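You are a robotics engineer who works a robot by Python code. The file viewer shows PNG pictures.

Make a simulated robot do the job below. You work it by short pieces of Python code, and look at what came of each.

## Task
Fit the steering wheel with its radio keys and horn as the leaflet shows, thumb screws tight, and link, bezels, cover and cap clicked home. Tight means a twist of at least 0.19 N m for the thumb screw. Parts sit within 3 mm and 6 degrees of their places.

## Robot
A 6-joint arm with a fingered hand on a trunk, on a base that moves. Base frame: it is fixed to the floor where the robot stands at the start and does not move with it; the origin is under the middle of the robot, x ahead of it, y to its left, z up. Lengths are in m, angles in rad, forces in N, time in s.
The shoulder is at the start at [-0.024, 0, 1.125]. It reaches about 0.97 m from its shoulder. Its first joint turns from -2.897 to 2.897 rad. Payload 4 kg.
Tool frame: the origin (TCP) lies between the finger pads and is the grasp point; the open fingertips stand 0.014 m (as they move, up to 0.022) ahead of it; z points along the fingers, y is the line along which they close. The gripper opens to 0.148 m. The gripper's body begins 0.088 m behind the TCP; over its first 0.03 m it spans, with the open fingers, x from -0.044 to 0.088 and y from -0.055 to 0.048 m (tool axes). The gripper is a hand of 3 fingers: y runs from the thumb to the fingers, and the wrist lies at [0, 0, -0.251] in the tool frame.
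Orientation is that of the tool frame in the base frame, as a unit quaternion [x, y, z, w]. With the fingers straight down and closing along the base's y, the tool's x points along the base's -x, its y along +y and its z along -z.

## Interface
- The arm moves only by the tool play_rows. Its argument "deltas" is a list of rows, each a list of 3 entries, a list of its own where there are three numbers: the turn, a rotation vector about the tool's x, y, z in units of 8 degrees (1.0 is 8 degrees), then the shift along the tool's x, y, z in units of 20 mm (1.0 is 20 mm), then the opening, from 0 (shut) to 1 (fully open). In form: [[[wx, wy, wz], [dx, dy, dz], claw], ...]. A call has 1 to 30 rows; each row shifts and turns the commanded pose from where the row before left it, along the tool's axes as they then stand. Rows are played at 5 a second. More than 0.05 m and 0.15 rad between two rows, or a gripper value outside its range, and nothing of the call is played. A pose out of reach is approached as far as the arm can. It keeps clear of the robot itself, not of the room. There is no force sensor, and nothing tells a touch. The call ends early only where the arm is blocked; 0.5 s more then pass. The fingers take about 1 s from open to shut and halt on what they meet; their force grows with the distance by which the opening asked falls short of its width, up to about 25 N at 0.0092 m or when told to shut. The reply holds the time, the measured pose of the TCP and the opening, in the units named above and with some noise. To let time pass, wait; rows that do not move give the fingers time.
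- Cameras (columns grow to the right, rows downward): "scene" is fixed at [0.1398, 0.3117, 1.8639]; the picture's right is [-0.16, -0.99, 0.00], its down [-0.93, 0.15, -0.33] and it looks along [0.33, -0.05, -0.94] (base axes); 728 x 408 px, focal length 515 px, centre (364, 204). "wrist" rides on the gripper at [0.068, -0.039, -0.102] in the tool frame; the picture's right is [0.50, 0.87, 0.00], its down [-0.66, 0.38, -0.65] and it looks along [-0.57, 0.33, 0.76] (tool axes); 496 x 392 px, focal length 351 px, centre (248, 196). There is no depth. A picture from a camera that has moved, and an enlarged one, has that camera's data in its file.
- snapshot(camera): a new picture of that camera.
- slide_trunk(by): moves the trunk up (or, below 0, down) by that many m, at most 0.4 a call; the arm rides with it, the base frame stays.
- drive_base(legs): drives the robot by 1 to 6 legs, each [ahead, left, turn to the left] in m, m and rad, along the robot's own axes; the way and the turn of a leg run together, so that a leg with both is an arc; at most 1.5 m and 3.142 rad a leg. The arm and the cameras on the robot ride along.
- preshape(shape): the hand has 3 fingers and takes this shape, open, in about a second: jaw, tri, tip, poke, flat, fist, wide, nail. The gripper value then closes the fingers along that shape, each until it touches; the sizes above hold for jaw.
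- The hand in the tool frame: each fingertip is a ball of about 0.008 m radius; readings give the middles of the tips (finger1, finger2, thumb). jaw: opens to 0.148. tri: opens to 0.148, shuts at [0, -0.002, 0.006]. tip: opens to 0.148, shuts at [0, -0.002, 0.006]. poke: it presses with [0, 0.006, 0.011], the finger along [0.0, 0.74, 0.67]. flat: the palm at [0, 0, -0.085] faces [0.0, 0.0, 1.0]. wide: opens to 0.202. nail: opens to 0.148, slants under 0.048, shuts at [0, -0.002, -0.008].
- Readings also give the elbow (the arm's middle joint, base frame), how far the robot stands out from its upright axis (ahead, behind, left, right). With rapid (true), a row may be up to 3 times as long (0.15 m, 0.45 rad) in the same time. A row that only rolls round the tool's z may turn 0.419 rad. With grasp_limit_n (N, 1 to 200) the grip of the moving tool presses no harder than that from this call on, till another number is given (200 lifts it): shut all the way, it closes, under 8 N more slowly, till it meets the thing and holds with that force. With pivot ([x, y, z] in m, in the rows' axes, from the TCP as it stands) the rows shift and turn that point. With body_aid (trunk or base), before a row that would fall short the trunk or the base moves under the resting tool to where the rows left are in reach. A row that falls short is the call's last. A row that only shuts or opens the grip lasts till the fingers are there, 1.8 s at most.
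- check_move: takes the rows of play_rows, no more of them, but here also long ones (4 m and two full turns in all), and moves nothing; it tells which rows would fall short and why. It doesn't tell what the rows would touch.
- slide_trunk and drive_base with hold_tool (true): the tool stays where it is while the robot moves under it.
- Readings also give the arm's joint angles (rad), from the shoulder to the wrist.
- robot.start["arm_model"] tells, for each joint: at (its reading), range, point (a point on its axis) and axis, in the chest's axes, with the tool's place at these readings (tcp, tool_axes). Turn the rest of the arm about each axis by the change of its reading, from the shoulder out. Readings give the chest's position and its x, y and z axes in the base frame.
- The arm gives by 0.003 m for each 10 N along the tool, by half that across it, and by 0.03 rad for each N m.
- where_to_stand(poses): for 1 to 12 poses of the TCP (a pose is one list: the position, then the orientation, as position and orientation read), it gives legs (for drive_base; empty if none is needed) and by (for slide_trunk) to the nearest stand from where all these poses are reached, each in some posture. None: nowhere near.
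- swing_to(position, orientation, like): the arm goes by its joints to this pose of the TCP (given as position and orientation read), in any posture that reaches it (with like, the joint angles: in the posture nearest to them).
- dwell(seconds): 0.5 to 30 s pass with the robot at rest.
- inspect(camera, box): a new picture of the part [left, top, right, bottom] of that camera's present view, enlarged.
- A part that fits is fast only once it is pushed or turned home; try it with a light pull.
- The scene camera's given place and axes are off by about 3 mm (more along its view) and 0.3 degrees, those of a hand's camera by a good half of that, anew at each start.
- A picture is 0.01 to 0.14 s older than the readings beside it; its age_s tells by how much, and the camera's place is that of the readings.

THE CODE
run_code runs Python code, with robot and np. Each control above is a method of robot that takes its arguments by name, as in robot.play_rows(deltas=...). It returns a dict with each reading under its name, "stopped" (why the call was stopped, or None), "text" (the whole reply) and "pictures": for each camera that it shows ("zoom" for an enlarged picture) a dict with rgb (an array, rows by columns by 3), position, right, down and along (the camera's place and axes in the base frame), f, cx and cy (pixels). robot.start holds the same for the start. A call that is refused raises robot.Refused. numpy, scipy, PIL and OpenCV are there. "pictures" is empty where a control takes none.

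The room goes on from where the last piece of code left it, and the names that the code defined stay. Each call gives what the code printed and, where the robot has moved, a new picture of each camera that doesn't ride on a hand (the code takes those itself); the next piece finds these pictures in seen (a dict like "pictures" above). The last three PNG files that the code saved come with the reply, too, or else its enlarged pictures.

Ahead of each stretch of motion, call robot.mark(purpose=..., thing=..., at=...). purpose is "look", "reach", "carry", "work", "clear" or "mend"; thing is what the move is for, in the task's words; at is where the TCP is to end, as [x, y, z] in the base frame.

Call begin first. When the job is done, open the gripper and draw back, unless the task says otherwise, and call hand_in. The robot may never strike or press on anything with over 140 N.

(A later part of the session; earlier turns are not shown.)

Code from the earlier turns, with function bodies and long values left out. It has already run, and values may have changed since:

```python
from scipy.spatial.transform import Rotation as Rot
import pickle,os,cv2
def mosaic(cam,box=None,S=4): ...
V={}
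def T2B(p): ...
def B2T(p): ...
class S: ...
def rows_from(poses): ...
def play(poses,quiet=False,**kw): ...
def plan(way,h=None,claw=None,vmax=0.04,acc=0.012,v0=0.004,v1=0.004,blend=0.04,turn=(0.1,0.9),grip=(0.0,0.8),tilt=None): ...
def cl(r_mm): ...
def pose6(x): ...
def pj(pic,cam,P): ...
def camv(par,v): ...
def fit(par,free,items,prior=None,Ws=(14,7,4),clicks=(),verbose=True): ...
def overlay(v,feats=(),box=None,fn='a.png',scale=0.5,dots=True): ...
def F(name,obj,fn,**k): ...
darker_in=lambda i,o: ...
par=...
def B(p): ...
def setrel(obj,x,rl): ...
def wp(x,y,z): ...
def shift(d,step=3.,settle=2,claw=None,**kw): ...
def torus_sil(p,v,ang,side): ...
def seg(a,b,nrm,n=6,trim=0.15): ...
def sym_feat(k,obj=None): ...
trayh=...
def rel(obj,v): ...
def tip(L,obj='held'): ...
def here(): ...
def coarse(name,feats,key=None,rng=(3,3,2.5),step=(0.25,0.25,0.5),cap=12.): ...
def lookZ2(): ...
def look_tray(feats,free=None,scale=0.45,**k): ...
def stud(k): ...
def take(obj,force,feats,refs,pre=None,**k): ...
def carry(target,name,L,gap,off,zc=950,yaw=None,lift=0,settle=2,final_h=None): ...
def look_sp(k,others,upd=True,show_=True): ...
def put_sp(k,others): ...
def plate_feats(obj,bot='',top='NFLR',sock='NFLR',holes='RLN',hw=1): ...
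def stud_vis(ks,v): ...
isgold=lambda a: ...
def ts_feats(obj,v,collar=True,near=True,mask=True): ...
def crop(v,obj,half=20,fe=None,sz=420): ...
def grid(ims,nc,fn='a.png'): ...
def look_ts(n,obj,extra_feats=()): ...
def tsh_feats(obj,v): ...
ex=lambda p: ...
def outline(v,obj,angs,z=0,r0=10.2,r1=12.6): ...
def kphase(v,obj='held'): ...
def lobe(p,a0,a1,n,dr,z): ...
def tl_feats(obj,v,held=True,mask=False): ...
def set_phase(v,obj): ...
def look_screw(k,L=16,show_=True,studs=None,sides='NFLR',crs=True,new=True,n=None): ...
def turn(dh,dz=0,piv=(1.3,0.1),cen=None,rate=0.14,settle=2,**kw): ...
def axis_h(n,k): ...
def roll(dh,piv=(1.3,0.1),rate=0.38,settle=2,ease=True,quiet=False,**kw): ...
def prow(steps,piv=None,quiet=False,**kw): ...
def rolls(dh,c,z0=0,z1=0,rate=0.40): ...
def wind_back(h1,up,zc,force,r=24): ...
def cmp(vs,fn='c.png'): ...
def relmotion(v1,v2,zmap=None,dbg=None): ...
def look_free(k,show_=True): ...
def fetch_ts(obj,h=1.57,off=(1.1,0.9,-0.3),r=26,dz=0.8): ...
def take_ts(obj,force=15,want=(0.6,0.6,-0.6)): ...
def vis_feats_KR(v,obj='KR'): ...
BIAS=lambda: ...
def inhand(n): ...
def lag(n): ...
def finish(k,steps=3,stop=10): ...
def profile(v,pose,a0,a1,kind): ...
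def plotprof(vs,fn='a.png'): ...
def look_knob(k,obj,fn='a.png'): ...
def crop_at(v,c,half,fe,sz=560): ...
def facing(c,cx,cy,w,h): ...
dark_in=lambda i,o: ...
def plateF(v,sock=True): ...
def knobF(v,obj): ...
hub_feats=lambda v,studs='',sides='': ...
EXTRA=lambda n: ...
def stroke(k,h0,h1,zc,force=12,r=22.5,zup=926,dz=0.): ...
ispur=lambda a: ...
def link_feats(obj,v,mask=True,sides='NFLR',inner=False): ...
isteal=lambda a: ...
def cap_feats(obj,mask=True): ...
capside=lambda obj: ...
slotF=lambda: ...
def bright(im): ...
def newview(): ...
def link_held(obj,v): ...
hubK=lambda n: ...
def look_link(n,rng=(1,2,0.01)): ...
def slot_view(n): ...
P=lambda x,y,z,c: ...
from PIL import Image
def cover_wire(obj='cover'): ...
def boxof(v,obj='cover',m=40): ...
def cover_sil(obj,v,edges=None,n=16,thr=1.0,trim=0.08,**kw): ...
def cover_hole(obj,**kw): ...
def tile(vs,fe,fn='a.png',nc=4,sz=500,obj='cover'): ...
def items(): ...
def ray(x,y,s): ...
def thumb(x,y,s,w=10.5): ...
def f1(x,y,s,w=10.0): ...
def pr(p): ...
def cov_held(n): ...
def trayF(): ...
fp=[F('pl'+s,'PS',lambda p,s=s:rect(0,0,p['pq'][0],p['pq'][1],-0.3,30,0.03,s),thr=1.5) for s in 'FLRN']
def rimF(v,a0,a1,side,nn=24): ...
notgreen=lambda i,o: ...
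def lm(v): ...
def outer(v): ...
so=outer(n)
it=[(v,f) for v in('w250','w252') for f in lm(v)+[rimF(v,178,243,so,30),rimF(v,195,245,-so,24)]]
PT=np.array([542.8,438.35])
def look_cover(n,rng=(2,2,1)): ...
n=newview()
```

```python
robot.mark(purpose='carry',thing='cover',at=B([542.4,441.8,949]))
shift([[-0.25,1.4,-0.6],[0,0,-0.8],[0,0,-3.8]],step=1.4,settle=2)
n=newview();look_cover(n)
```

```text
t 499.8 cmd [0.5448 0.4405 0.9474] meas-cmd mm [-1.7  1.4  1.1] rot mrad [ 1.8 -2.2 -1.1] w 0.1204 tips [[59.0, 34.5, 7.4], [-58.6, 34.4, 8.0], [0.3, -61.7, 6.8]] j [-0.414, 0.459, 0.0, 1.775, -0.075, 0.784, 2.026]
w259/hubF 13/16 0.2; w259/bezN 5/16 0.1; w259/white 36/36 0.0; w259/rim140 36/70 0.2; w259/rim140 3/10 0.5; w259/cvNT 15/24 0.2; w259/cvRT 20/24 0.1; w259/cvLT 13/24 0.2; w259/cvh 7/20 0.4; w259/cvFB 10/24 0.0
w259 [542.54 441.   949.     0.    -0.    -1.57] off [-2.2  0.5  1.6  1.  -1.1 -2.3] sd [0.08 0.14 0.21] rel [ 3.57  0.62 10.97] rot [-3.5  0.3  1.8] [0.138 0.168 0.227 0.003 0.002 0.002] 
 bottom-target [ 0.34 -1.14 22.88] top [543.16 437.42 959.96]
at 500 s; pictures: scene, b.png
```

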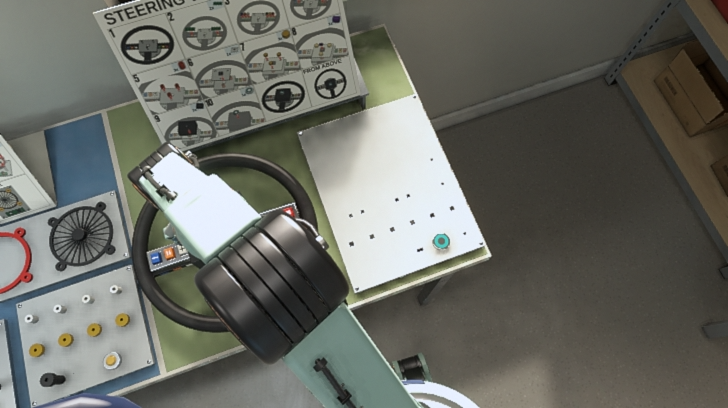

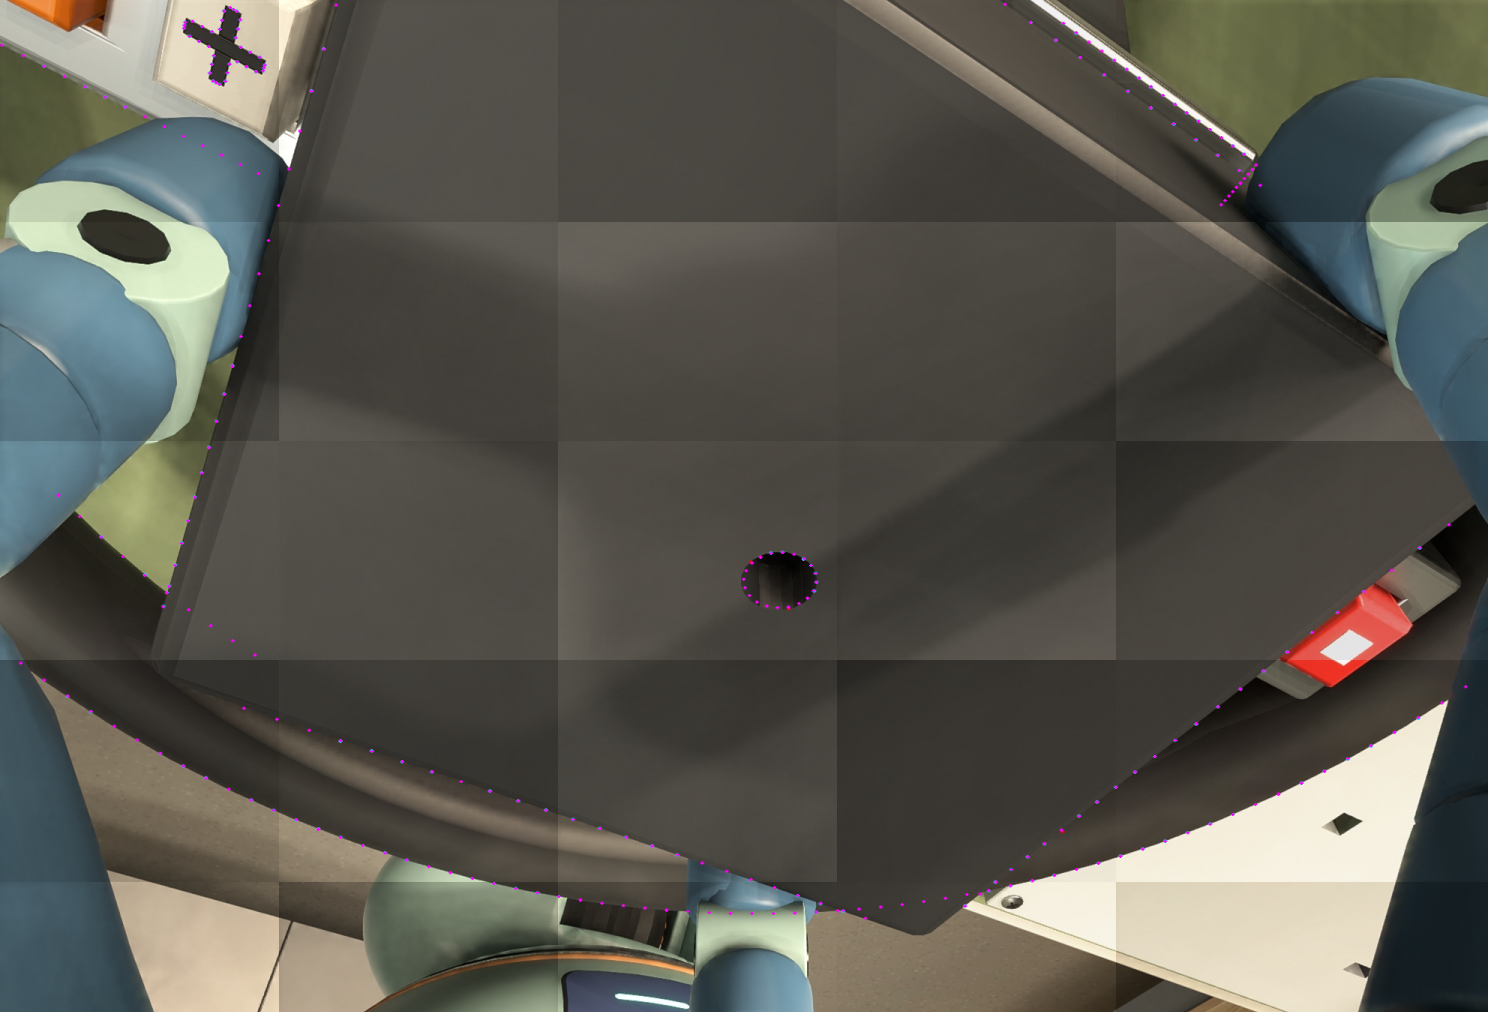

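```python
robot.mark(purpose='carry',thing='cover',at=B([542.3,442,928.5]))
shift([[-0.2,1.0,-3],[0,0,-17.5]],step=3,settle=2)
n=newview()
par['Qred'][:2]=par['Qred'][:2]
look_cover(n)
```

```text
t 502.2 cmd [0.5446 0.4415 0.9269] meas-cmd mm [-1.7  2.8  1.1] rot mrad [ 1.8 -2.2 -1.1] w 0.1204 tips [[59.0, 34.5, 7.4], [-60.6, 34.5, 7.0], [0.3, -61.7, 6.8]] j [-0.414, 0.496, 0.0, 1.784, -0.079, 0.742, 2.032]
w260/hubF 9/16 0.2; w260/bezN 2/16 0.4; w260/white 21/36 0.1; w260/rim140 44/70 0.1; w260/rim140 6/10 0.6; w260/cvNT 12/24 0.3; w260/cvRT 17/24 0.2; w260/cvLT 14/24 0.1; w260/cvh 8/20 0.5; w260/cvFB 9/24 0.1
w260 [542.47 442.29 928.49   0.    -0.    -1.57] off [-2.1  0.8  1.6  1.2 -1.4 -2.8] sd [0.07 0.13 0.21] rel [ 3.83  0.47 10.89] rot [-4.  -2.6  0.4] [0.138 0.152 0.219 0.002 0.002 0.002] 
 bottom-target [ 0.3  -0.15  2.29] top [542.94 438.45 939.37]
at 502 s; pictures: scene, b.png
```

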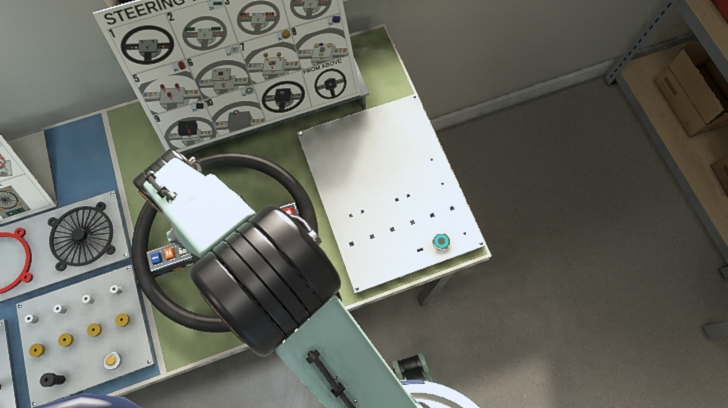

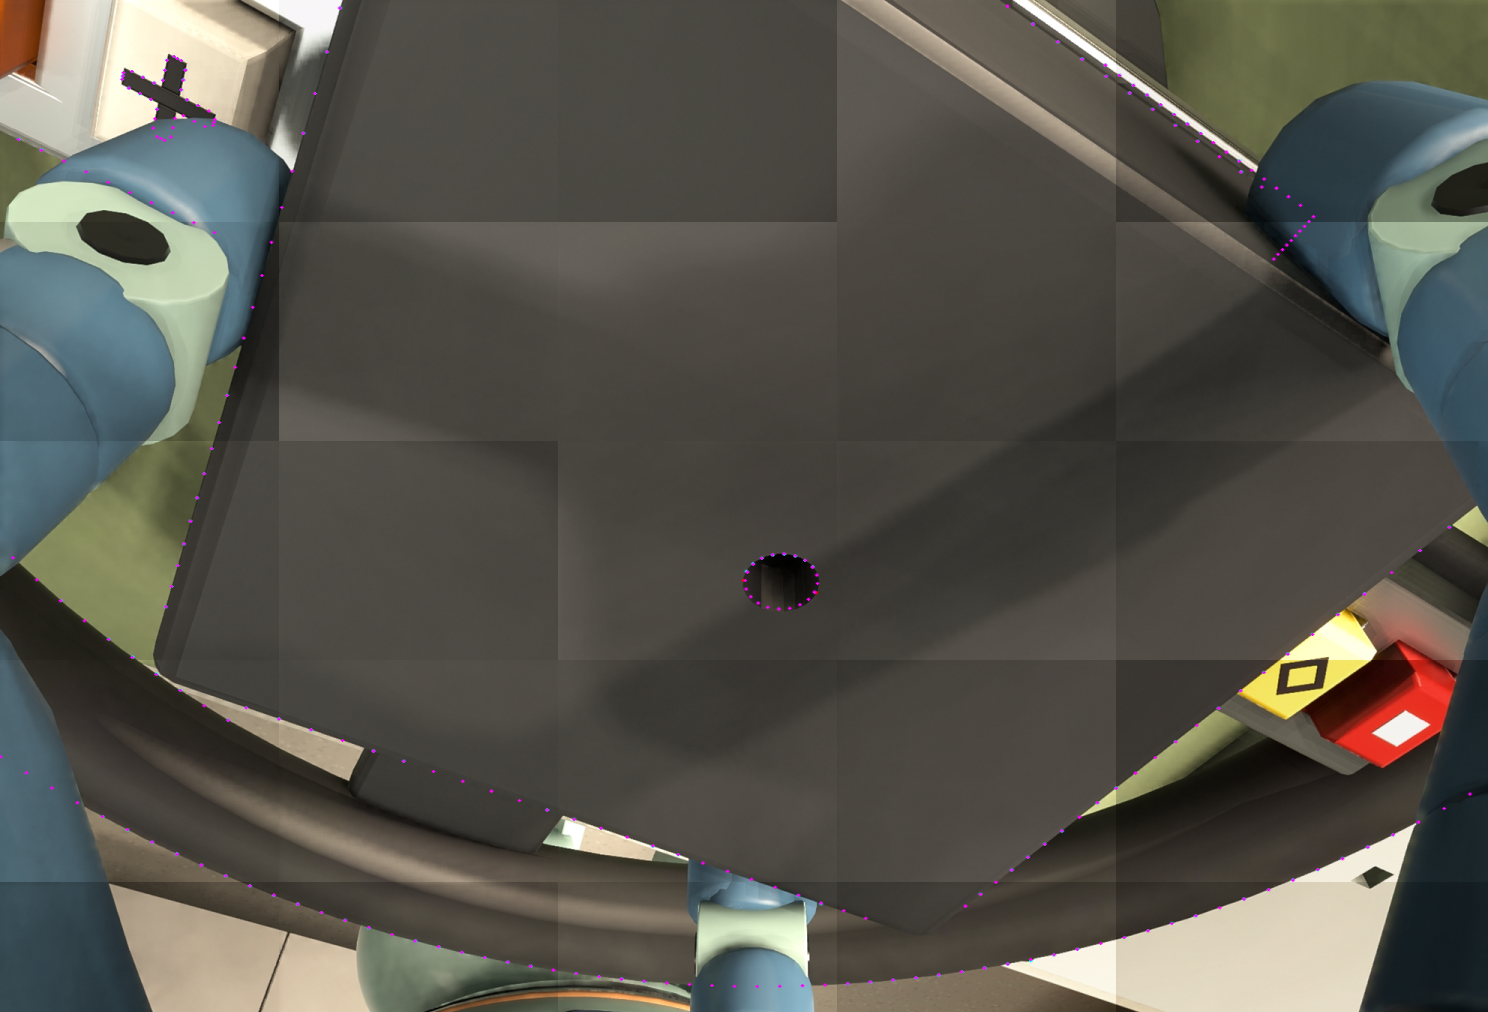

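```python
robot.mark(purpose='work',thing='cover',at=B([542.3,442.2,926]))
shift([[-0.1,0,-7.0]],step=1.2,settle=2)
n=newview();look_cover(n)
```

```text
t 504.1 cmd [0.5445 0.4415 0.9199] meas-cmd mm [-1.5  1.9  6.9] rot mrad [-0.4 -4.  -3.3] w 0.1203 tips [[59.0, 34.5, 7.4], [-59.1, 34.9, 6.9], [0.3, -61.7, 6.8]] j [-0.414, 0.501, 0.0, 1.785, -0.08, 0.733, 2.035]
w261/hubF 11/16 0.2; w261/white 17/36 0.1; w261/rim140 42/70 0.1; w261/rim140 4/10 0.7; w261/cvNT 13/24 0.3; w261/cvRT 22/24 0.2; w261/cvLT 14/24 0.1; w261/cvh 7/20 0.6; w261/cvFB 8/24 0.2
w261 [542.25 442.24 925.2    0.    -0.    -1.57] off [-2.2  0.8  5.3  0.8 -3.2 -3.6] sd [0.07 0.13 0.21] rel [ 3.79  0.73 12.12] rot [ 2.2 -1.3 -0.6] [0.135 0.154 0.22  0.002 0.002 0.002] 
 bottom-target [0.23 0.22 0.24] top [542.95 438.44 937.32]
at 504 s; pictures: scene, b.png
```

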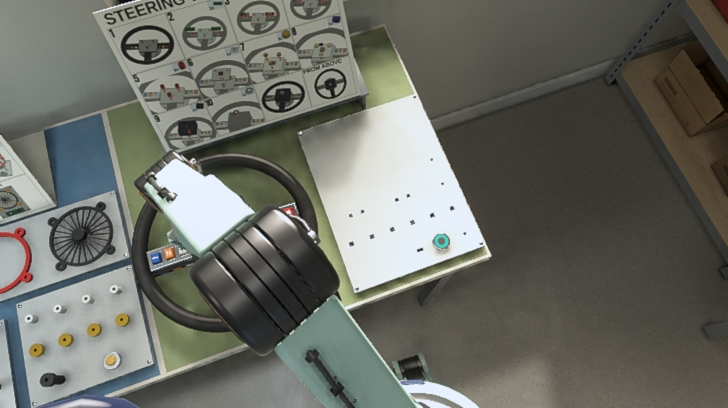

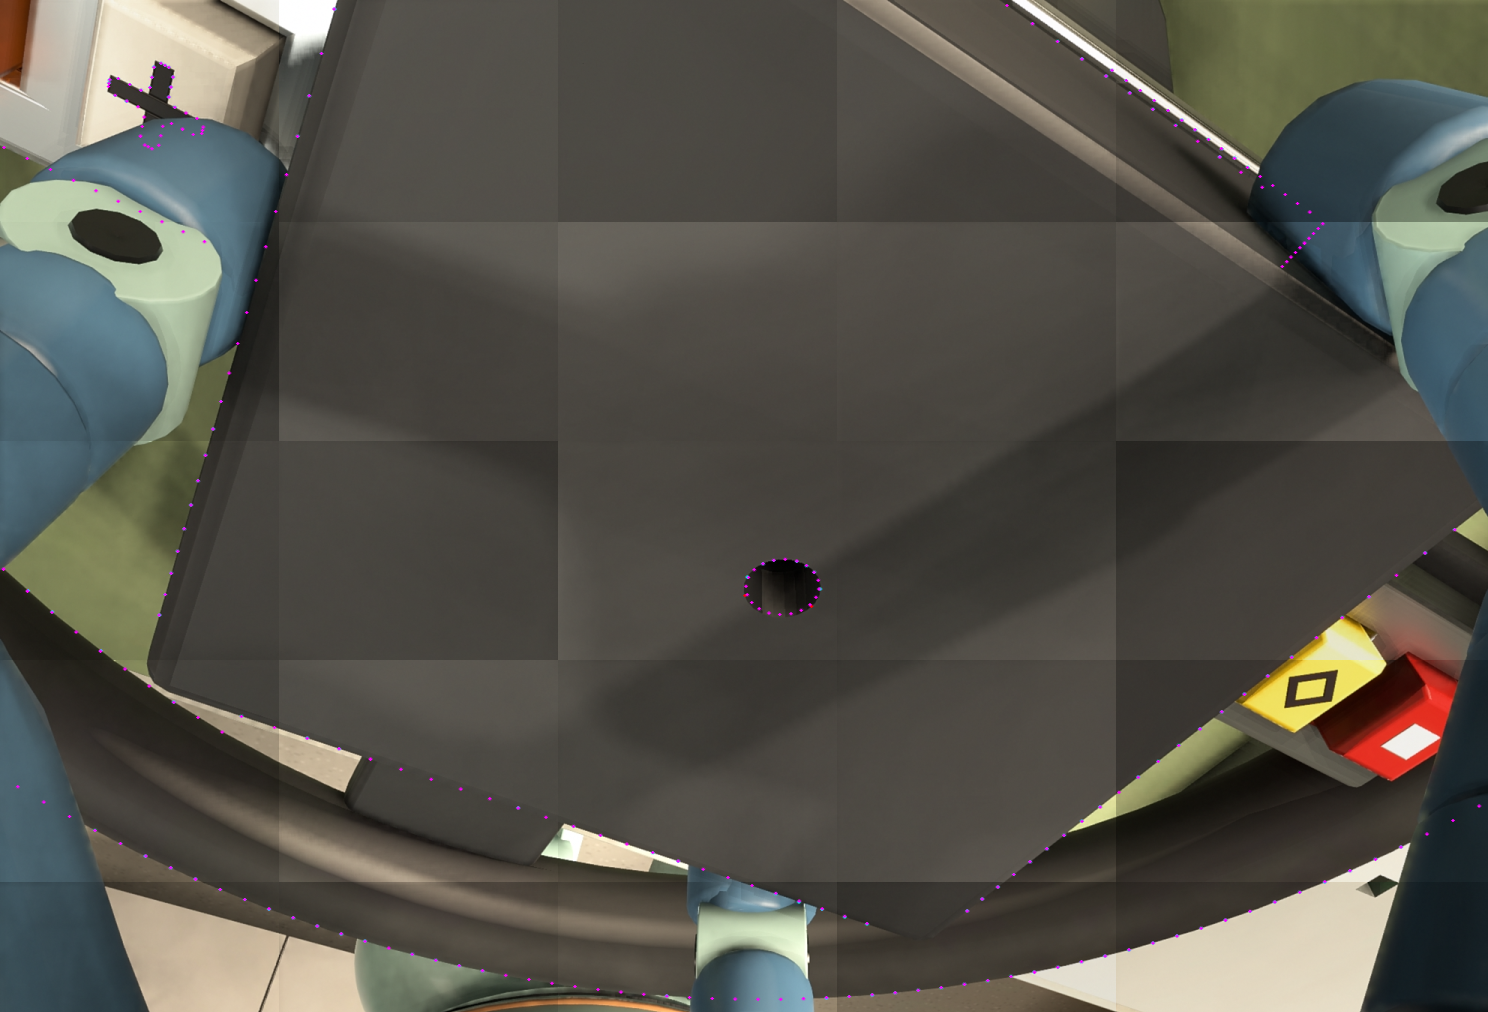

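```python
robot.mark(purpose='work',thing='cover',at=B([542.3,442.2,926.5]))
shift([[0,0,-2.6]],step=1.3,settle=1)
n=newview();look_cover(n)
shift([[0.3,0.2,10.2]],step=2.1,settle=2)
n=newview();look_cover(n)
```

```text
t 505.1 cmd [0.5445 0.4415 0.9173] meas-cmd mm [-1.5  2.   9.1] rot mrad [-0.4 -4.  -1.1] w 0.1203 tips [[59.0, 34.5, 7.4], [-59.1, 34.9, 6.9], [0.3, -61.7, 6.8]] j [-0.415, 0.503, 0.0, 1.784, -0.086, 0.733, 2.039]
w262/hubF 10/16 0.2; w262/bezN 1/16 0.2; w262/white 17/36 0.1; w262/rim140 37/70 0.1; w262/rim140 7/10 0.5; w262/cvNT 9/24 0.5; w262/cvRT 14/24 0.2; w262/cvLT 14/24 0.1; w262/cvh 8/20 0.4; w262/cvFB 8/24 0.2
w262 [542.35 442.38 924.75  -0.    -0.    -1.57] off [-2.1  0.9  7.5 -1.6 -3.7 -3.2] sd [0.07 0.13 0.21] rel [ 3.97  0.65 12.56] rot [ 2.6 -1.1 -0.6] [0.136 0.157 0.227 0.003 0.002 0.002] 
 bottom-target [0.23 0.24 0.24] top [542.96 438.43 937.32]
t 506.8 cmd [0.5448 0.4417 0.9275] meas-cmd mm [-1.8  0.8 -0.6] rot mrad [ 2.  -0.2 -1.1] w 0.1205 tips [[59.1, 34.3, 6.5], [-59.1, 34.9, 6.9], [0.3, -61.7, 6.8]] j [-0.414, 0.497, 0.0, 1.784, -0.077, 0.737, 2.032]
w263/hubF 10/16 0.2; w263/bezN 1/16 0.6; w263/white 19/36 0.1; w263/rim140 42/70 0.1; w263/rim140 9/10 0.7; w263/cvNT 6/24 0.7; w263/cvRT 22/24 0.2; w263/cvLT 9/24 0.4; w263/cvh 4/20 1.0; w263/cvFB 7/24 0.6
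w263 [542.47 442.65 926.47   0.    -0.    -1.57] off [-2.3  1.  -1.   2.  -0.2 -3.1] sd [0.07 0.13 0.21] rel [ 4.06  0.87 11.06] rot [ 5.9 -6.9  6.3] [0.187 0.161 0.234 0.003 0.003 0.002] 
 bottom-target [0.97 0.59 0.44] top [543.35 438.57 937.52]
at 507 s; pictures: scene, b.png
```

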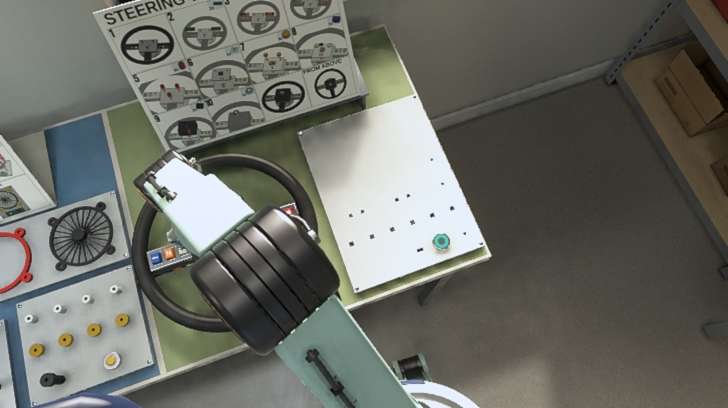

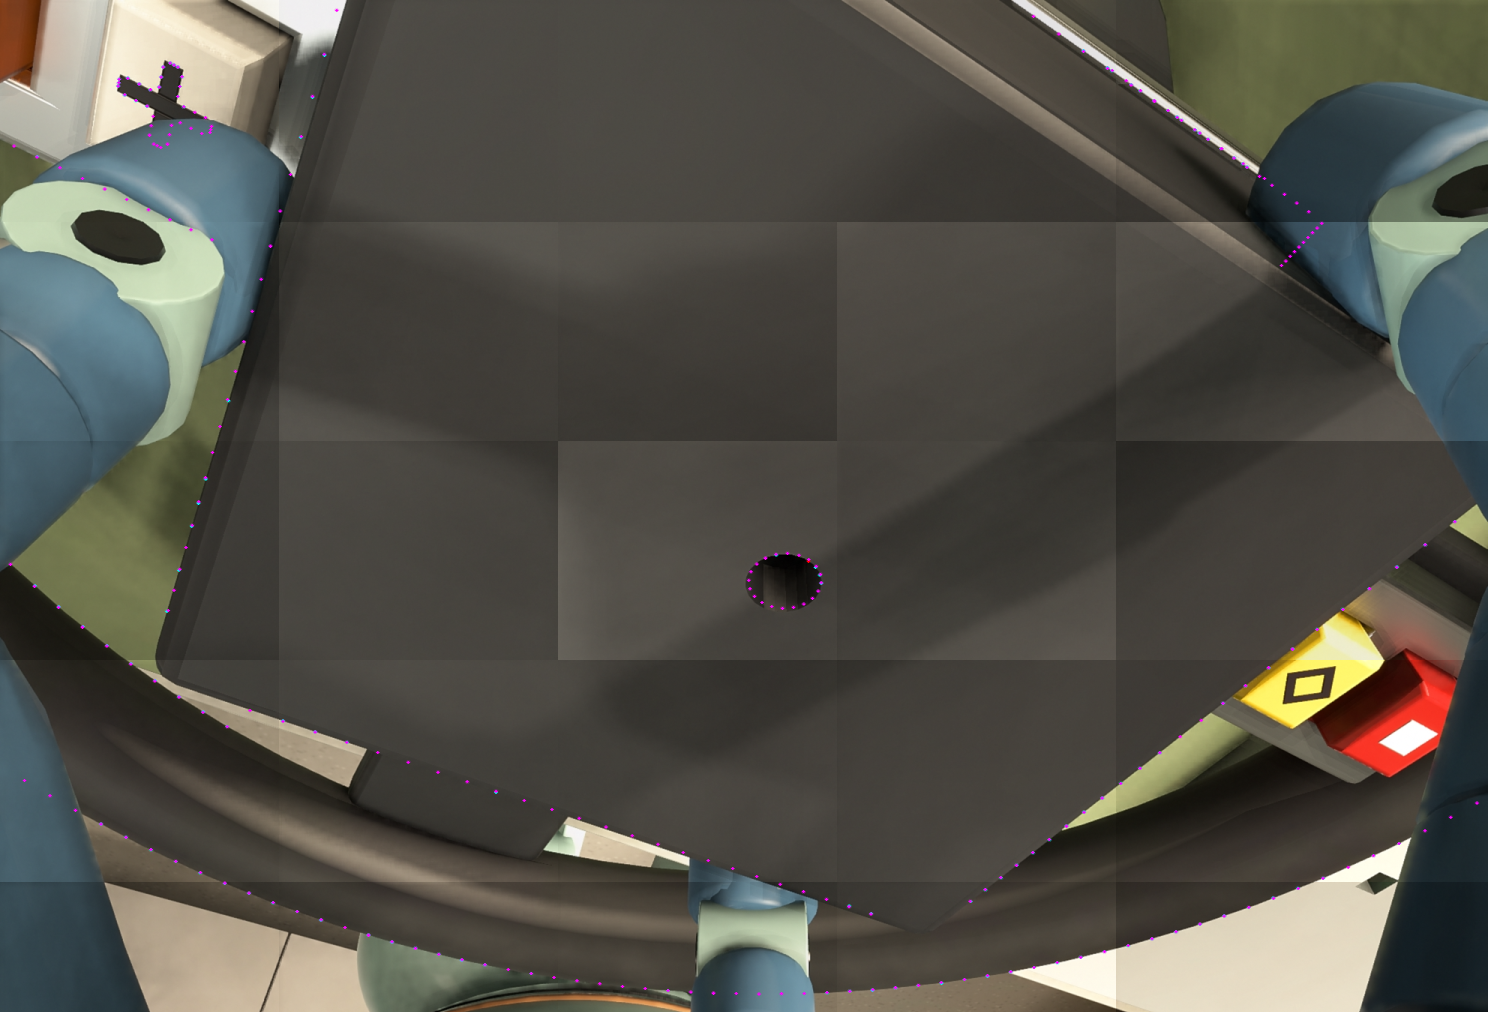

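```python
par['CW']=np.array([542.96,438.43,937.32,0,0,-0.0006])
fh=cover_sil('CW',n,['LT','NT','RT','FB'],n=24)+cover_hole('CW')
sd=fit(par,{'CW':None},[(n,f) for f in fh],None,Ws=(4,3,3));print(par['CW'].round(4))
par['CW']=np.array([542.96,438.43,937.32,0,0,-0.0006])
print(par['cap'],par['cd'])
vs=[]
for k in V:
    if k not in par or 'rgb' not in V[k]: continue
    c=camv(par,k);X=par['cap'][None,:3];d=((X-c[0])@c[1][:,2])[0]
    if d<20 or d>230: continue
    q=pj(V[k],c,X)[0];H,W=V[k]['rgb'].shape[:2]
    if 50<q[0]<W-50 and 50<q[1]<H-50: vs.append((round(d),k))
vs.sort();print(vs)
ims=[]
for d,k in vs[:12]:
    im=np.array(crop_at(k,par['cap'][:3]-[0,0,6],30,cap_feats('cap'),sz=400)).copy();cv2.putText(im,k,(3,20),0,0.7,(0,255,255),2);ims.append(im)
grid(ims,4,'a.png')
```

```text
w263/cvNT 13/24 0.3; w263/cvFB 10/24 0.2; w263/cvRT 20/24 0.2; w263/cvLT 14/24 0.1; w263/cvh 9/20 0.6
[542.9711 438.49   937.2209   0.0019  -0.0005  -0.    ]
[396.4141  32.7706 842.9316   0.       0.       0.    ] [13.9628  7.9493 18.      8.5   ]
[(112, 'w107'), (115, 'k7'), (144, 'w227'), (145, 'w228'), (149, 'w208'), (151, 'w207'), (157, 'w229'), (162, 'k9'), (163, 'w116'), (181, 'w150'), (190, 'k8'), (191, 'w111'), (202, 'w143'), (207, 'k10'), (207, 'w122'), (211, 'z6'), (211, 'z7')]
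at 507 s; pictures: a.png
```

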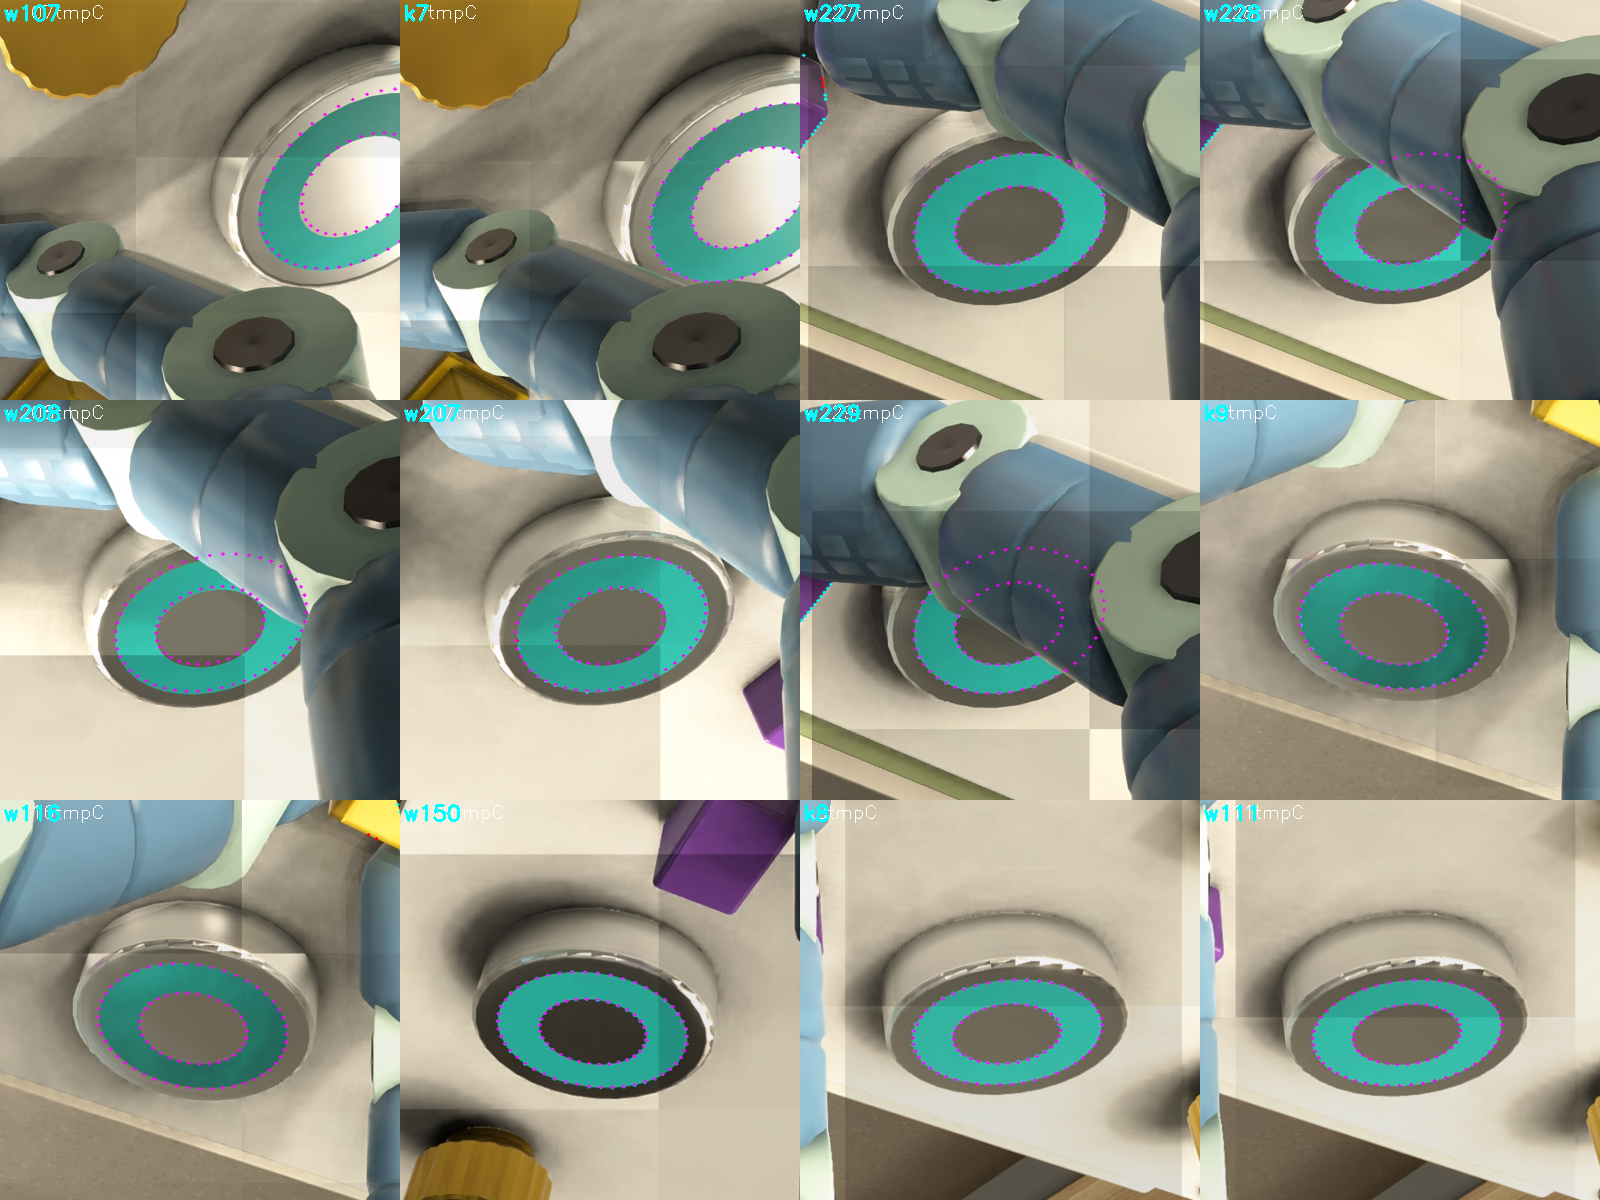

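```python
robot.mark(purpose='clear',thing='cover',at=B([542.5,442,965]))
R=S.R.copy();p=S.p.copy()
play([(p+[0,0,-0.0017],R,cl(66)),(p+[0,0,-0.0017],R,cl(75)),(p+[0,0,0.002],R,cl(77))],quiet=True)
S.off=np.array([-2.3,1.0,1.0,0,0,0.0])
a=here();c=par['cap']
robot.mark(purpose='reach',thing='cap',at=B([c[0],c[1],848.2]))
S.off=np.array([-2.8,1.0,1.2,0,0,0.0]);a=here()
poses,h=plan([(np.array(w,float)-S.off[:3])/1000 for w in [[a[0],a[1],975],[c[0],c[1],975],[c[0],c[1],852]]],claw=cl(30),vmax=0.042,v0=0.008,v1=0.003,blend=0.03,grip=(0.25,0.75))
print([tuple((1000*B2T(q[0])).round())+(round(q[2]*74+8),) for q in poses])
print(robot.check_move(deltas=rows_from(poses[:30]))['text'])
Image.fromarray(V[n]['rgb'][::4,::4]).save('a.png')
```

```text
[(np.float64(545.0), np.float64(442.0), np.float64(943.0), 77), (np.float64(543.0), np.float64(436.0), np.float64(966.0), 77), (np.float64(531.0), np.float64(404.0), np.float64(974.0), 77), (np.float64(518.0), np.float64(365.0), np.float64(974.0), 77), (np.float64(504.0), np.float64(327.0), np.float64(974.0), 75), (np.float64(490.0), np.float64(289.0), np.float64(974.0), 69), (np.float64(477.0), np.float64(250.0), np.float64(974.0), 62), (np.float64(463.0), np.float64(212.0), np.float64(974.0), 56), (np.float64(450.0), np.float64(174.0), np.float64(974.0), 49), (np.float64(436.0), np.float64(135.0), np.float64(974.0), 42), (np.float64(422.0), np.float64(97.0), np.float64(974.0), 36), (np.float64(409.0), np.float64(59.0), np.float64(974.0), 30), (np.float64(399.0), np.float64(32.0), np.float64(950.0), 30), (np.float64(399.0), np.float64(32.0), np.float64(910.0), 30), (np.float64(399.0), np.float64(32.0), np.float64(879.0), 30), (np.float64(399.0), np.float64(32.0), np.float64(859.0), 30), (np.float64(399.0), np.float64(32.0), np.float64(851.0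), 30)]
every row is in reach
fingertips at the last pose, as now bent (base frame): [[0.458, 0.082, 0.846], [0.326, 0.057, 0.846], [0.37, 0.183, 0.846]]
at 508 s; pictures: scene, a.png
```

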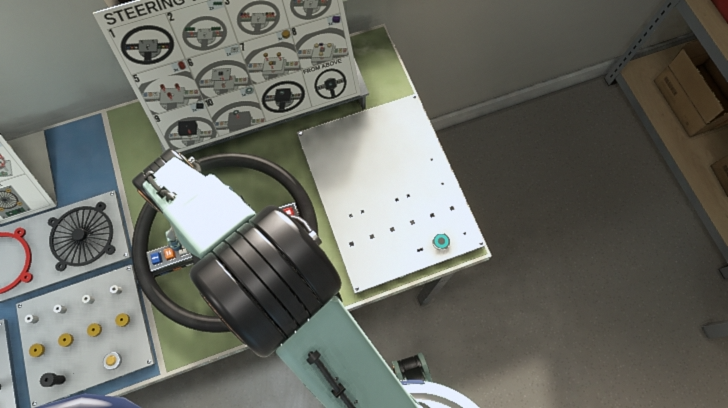

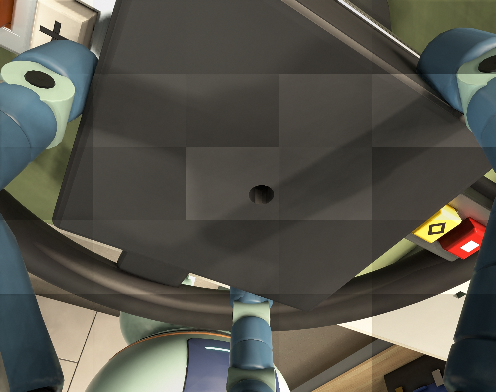

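```python
play(poses+[poses[-1]]*2);S.h=h
n=newview()
def look_cap_tray(n):
    fx=cap_feats('cap');coarse(n,fx,rng=(3,3,2));a,b=V[n]['rd']
    ft=[trayh] if False else []
    sd_=fit(par,{n:None},[(n,f) for f in fx+ft],lambda p:[(p[n]-a)/[1.5,1.5,1.,.003,.003,.003],(p[n]-b)/[1.5,1.5,1.,.003,.003,.003]],Ws=(8,5,3))
    print(n,par[n].round(2),'off',((par[n]-V[n]['c6'])*[1,1,1,1e3,1e3,1e3]).round(1),'sd',np.round(sd_[n][:3],2),'tcp-cap',(par[n][:3]-par['cap'][:3]).round(2),a[:3].round(1),b[:3].round(1))
    overlay(n,fx+capside('cap'),(600,250,1400,1000),'a.png',scale=1.3)
look_cap_tray(n)
V['s2']=mosaic('scene',(130,170,330,300),6)
overlay('s2',cover_sil('CW','s2')+cover_hole('CW'),(200,100,950,680),'b.png',scale=1.6)
```

```text
t 512.3 cmd [0.3992 0.0318 0.8508] meas-cmd mm [-1.2  0.4  2.2] rot mrad [-0.2 -2.   0.9] w 0.0428 tips [[26.4, 14.6, 6.0], [-25.8, 14.5, 5.7], [-0.2, -30.2, 6.1]] j [0.576, 0.471, 0.0, 2.227, 0.223, 0.339, 0.78]
w264/cout 41/48 0.3; w264/cin 30/32 0.2
w264 [397.08  31.89 851.78   0.    -0.    -1.57] off [-2.1  0.1  1.   1.3 -2.1 -0.8] sd [0.17 0.11 0.29] tcp-cap [ 0.66 -0.88  8.85] [398.   32.2 853. ] [397.6  31.9 852.8]
at 512 s; pictures: scene, a.png, b.png
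```

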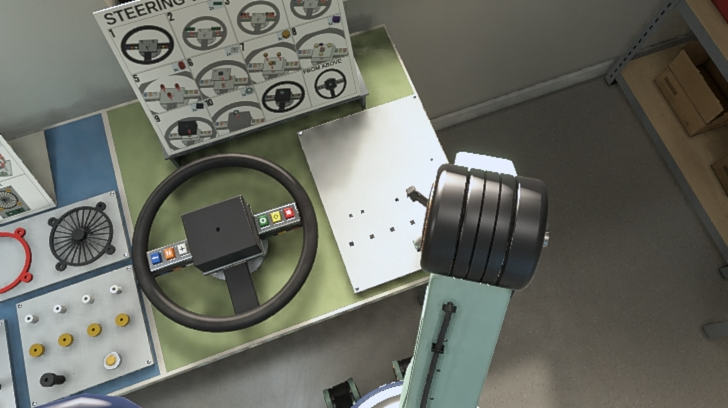

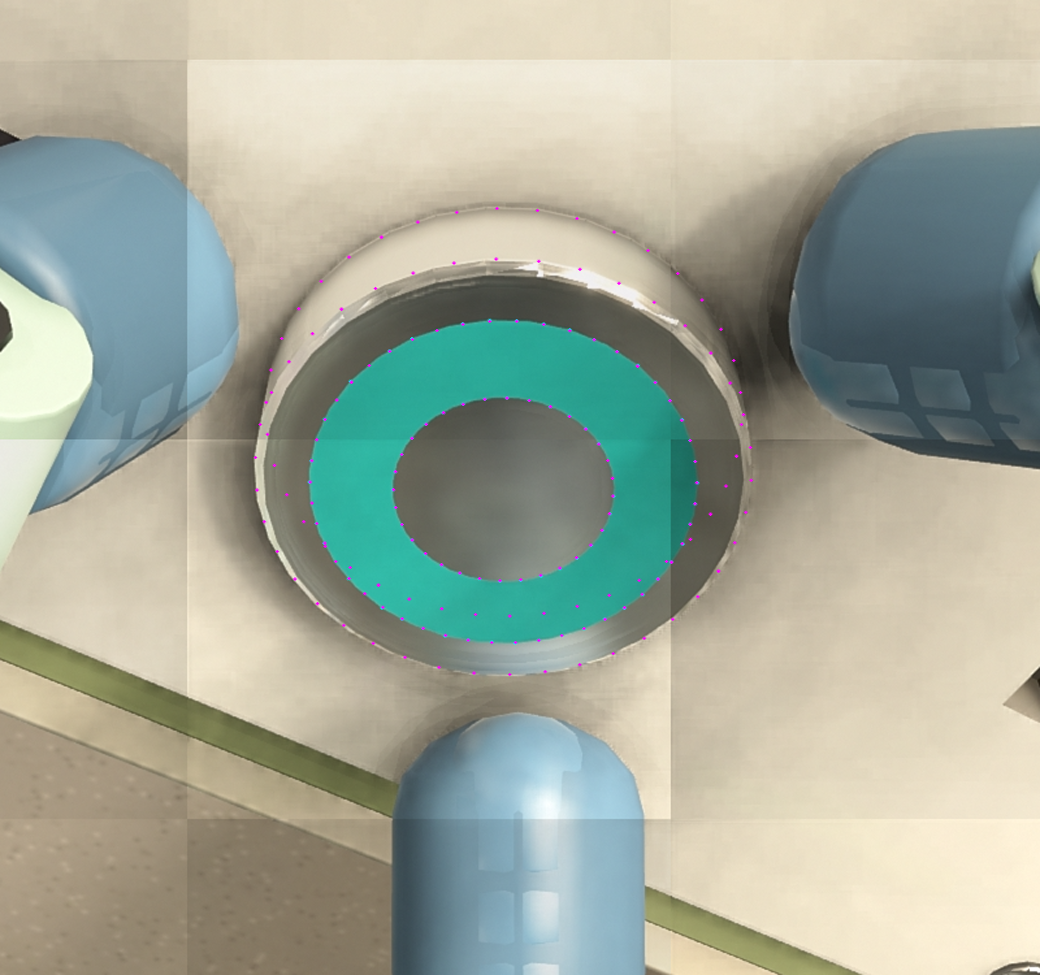

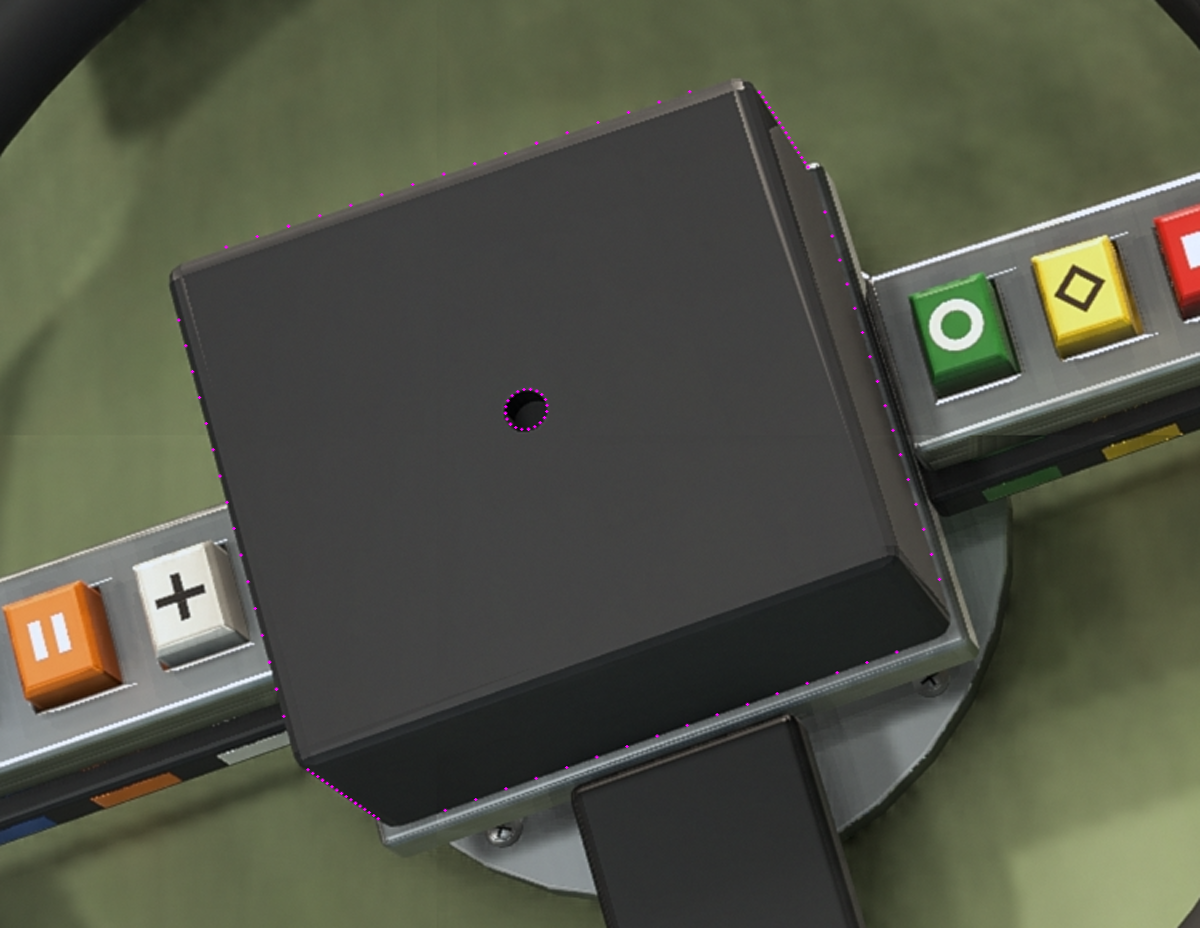

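```python
robot.mark(purpose='reach',thing='cap',at=B([396.4,32.8,848.3]))
R=S.R.copy();p=S.p+T2B([-0.55,0.7,-3.6])/1000
play([((S.p+p)/2,R,cl(29)),(p,R,cl(27.5)),(p,R,cl(26)),(p,R,cl(18))]+[(p,R,cl(18))]*2,grasp_limit_n=7)
n=newview();look_cap_tray(n)
```

```text
t 514.1 cmd [0.3987 0.0325 0.8472] meas-cmd mm [-1.1  1.8  0.9] rot mrad [ 2.  -0.2 -1.1] w 0.0347 tips [[20.6, 11.6, 4.7], [-19.8, 11.8, 4.6], [-0.5, -24.7, 5.2]] j [0.574, 0.48, 0.0, 2.231, 0.232, 0.326, 0.773]
w265/cout 36/48 0.4; w265/cin 27/32 0.1
w265 [395.51  32.46 847.53   0.    -0.    -1.57] off [-3.2 -0.   0.3  1.5 -1.3 -2.7] sd [0.18 0.11 0.3 ] tcp-cap [-0.91 -0.31  4.6 ] [397.5  34.3 848.1] [396.5  33.6 848.5]
at 514 s; pictures: scene, a.png
```

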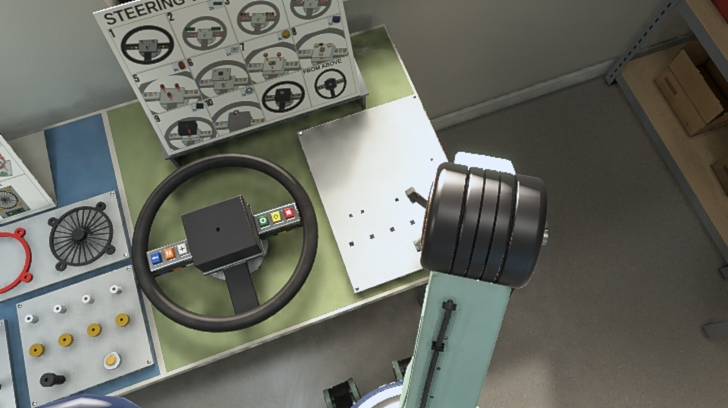

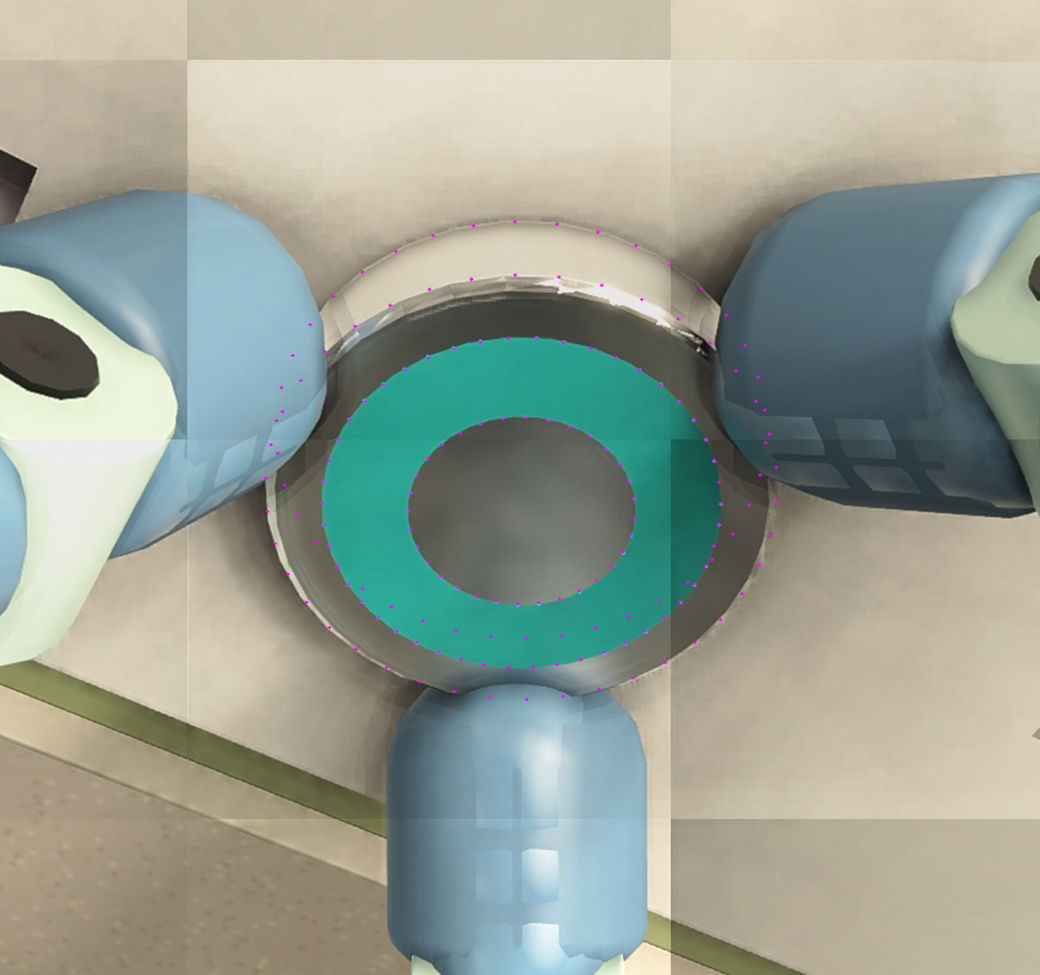

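```python
par['held']=par['cap'].copy();S.rel=rel('held',n);print(S.rel[0])
robot.mark(purpose='carry',thing='cap',at=B([542.96,438.43,951]))
shift([[0,0,2],[0,0,4],[0,0,6],[0,0,8],[0,0,8]],step=8,settle=2)
n=newview()
def cap_held(n,ts=0.03):
    setrel('held',par[n],S.rel);fh=cap_feats('held');coarse(n,fh,'held',rng=(2,2,2));r0=rel('held',n)
    sd_=fit(par,{'held':[0,1,2,3,4]},[(n,f) for f in fh],lambda p:[(rel('held',n)[0]-r0[0])/2,p['held'][3:5]/ts],Ws=(8,5,3));S.rel=rel('held',n);S.lastview=n
    print('rel',S.rel[0].round(2),'tilt',(par['held'][3:5]*1e3).round(),np.round(sd_['held'],3))
cap_held(n)
overlay(n,cap_feats('held')+capside('held'),(600,100,1400,1000),'a.png',scale=1.2)
```

```text
[-0.3047  0.9022 -4.6027]
t 515.6 cmd [0.3987 0.0325 0.8752] meas-cmd mm [-1.1  3.   1.7] rot mrad [-0.2 -2.   0.9] w 0.0345 tips [[20.6, 11.6, 4.7], [-19.8, 11.8, 4.6], [-0.5, -24.7, 5.2]] j [0.574, 0.407, 0.0, 2.234, 0.192, 0.394, 0.813]
w266/cout 34/48 0.2; w266/cin 28/32 0.1
rel [-0.4   1.12 -4.47] tilt [-15.   3.] [0.276 0.159 0.458 0.011 0.012]
at 516 s; pictures: scene, a.png
```

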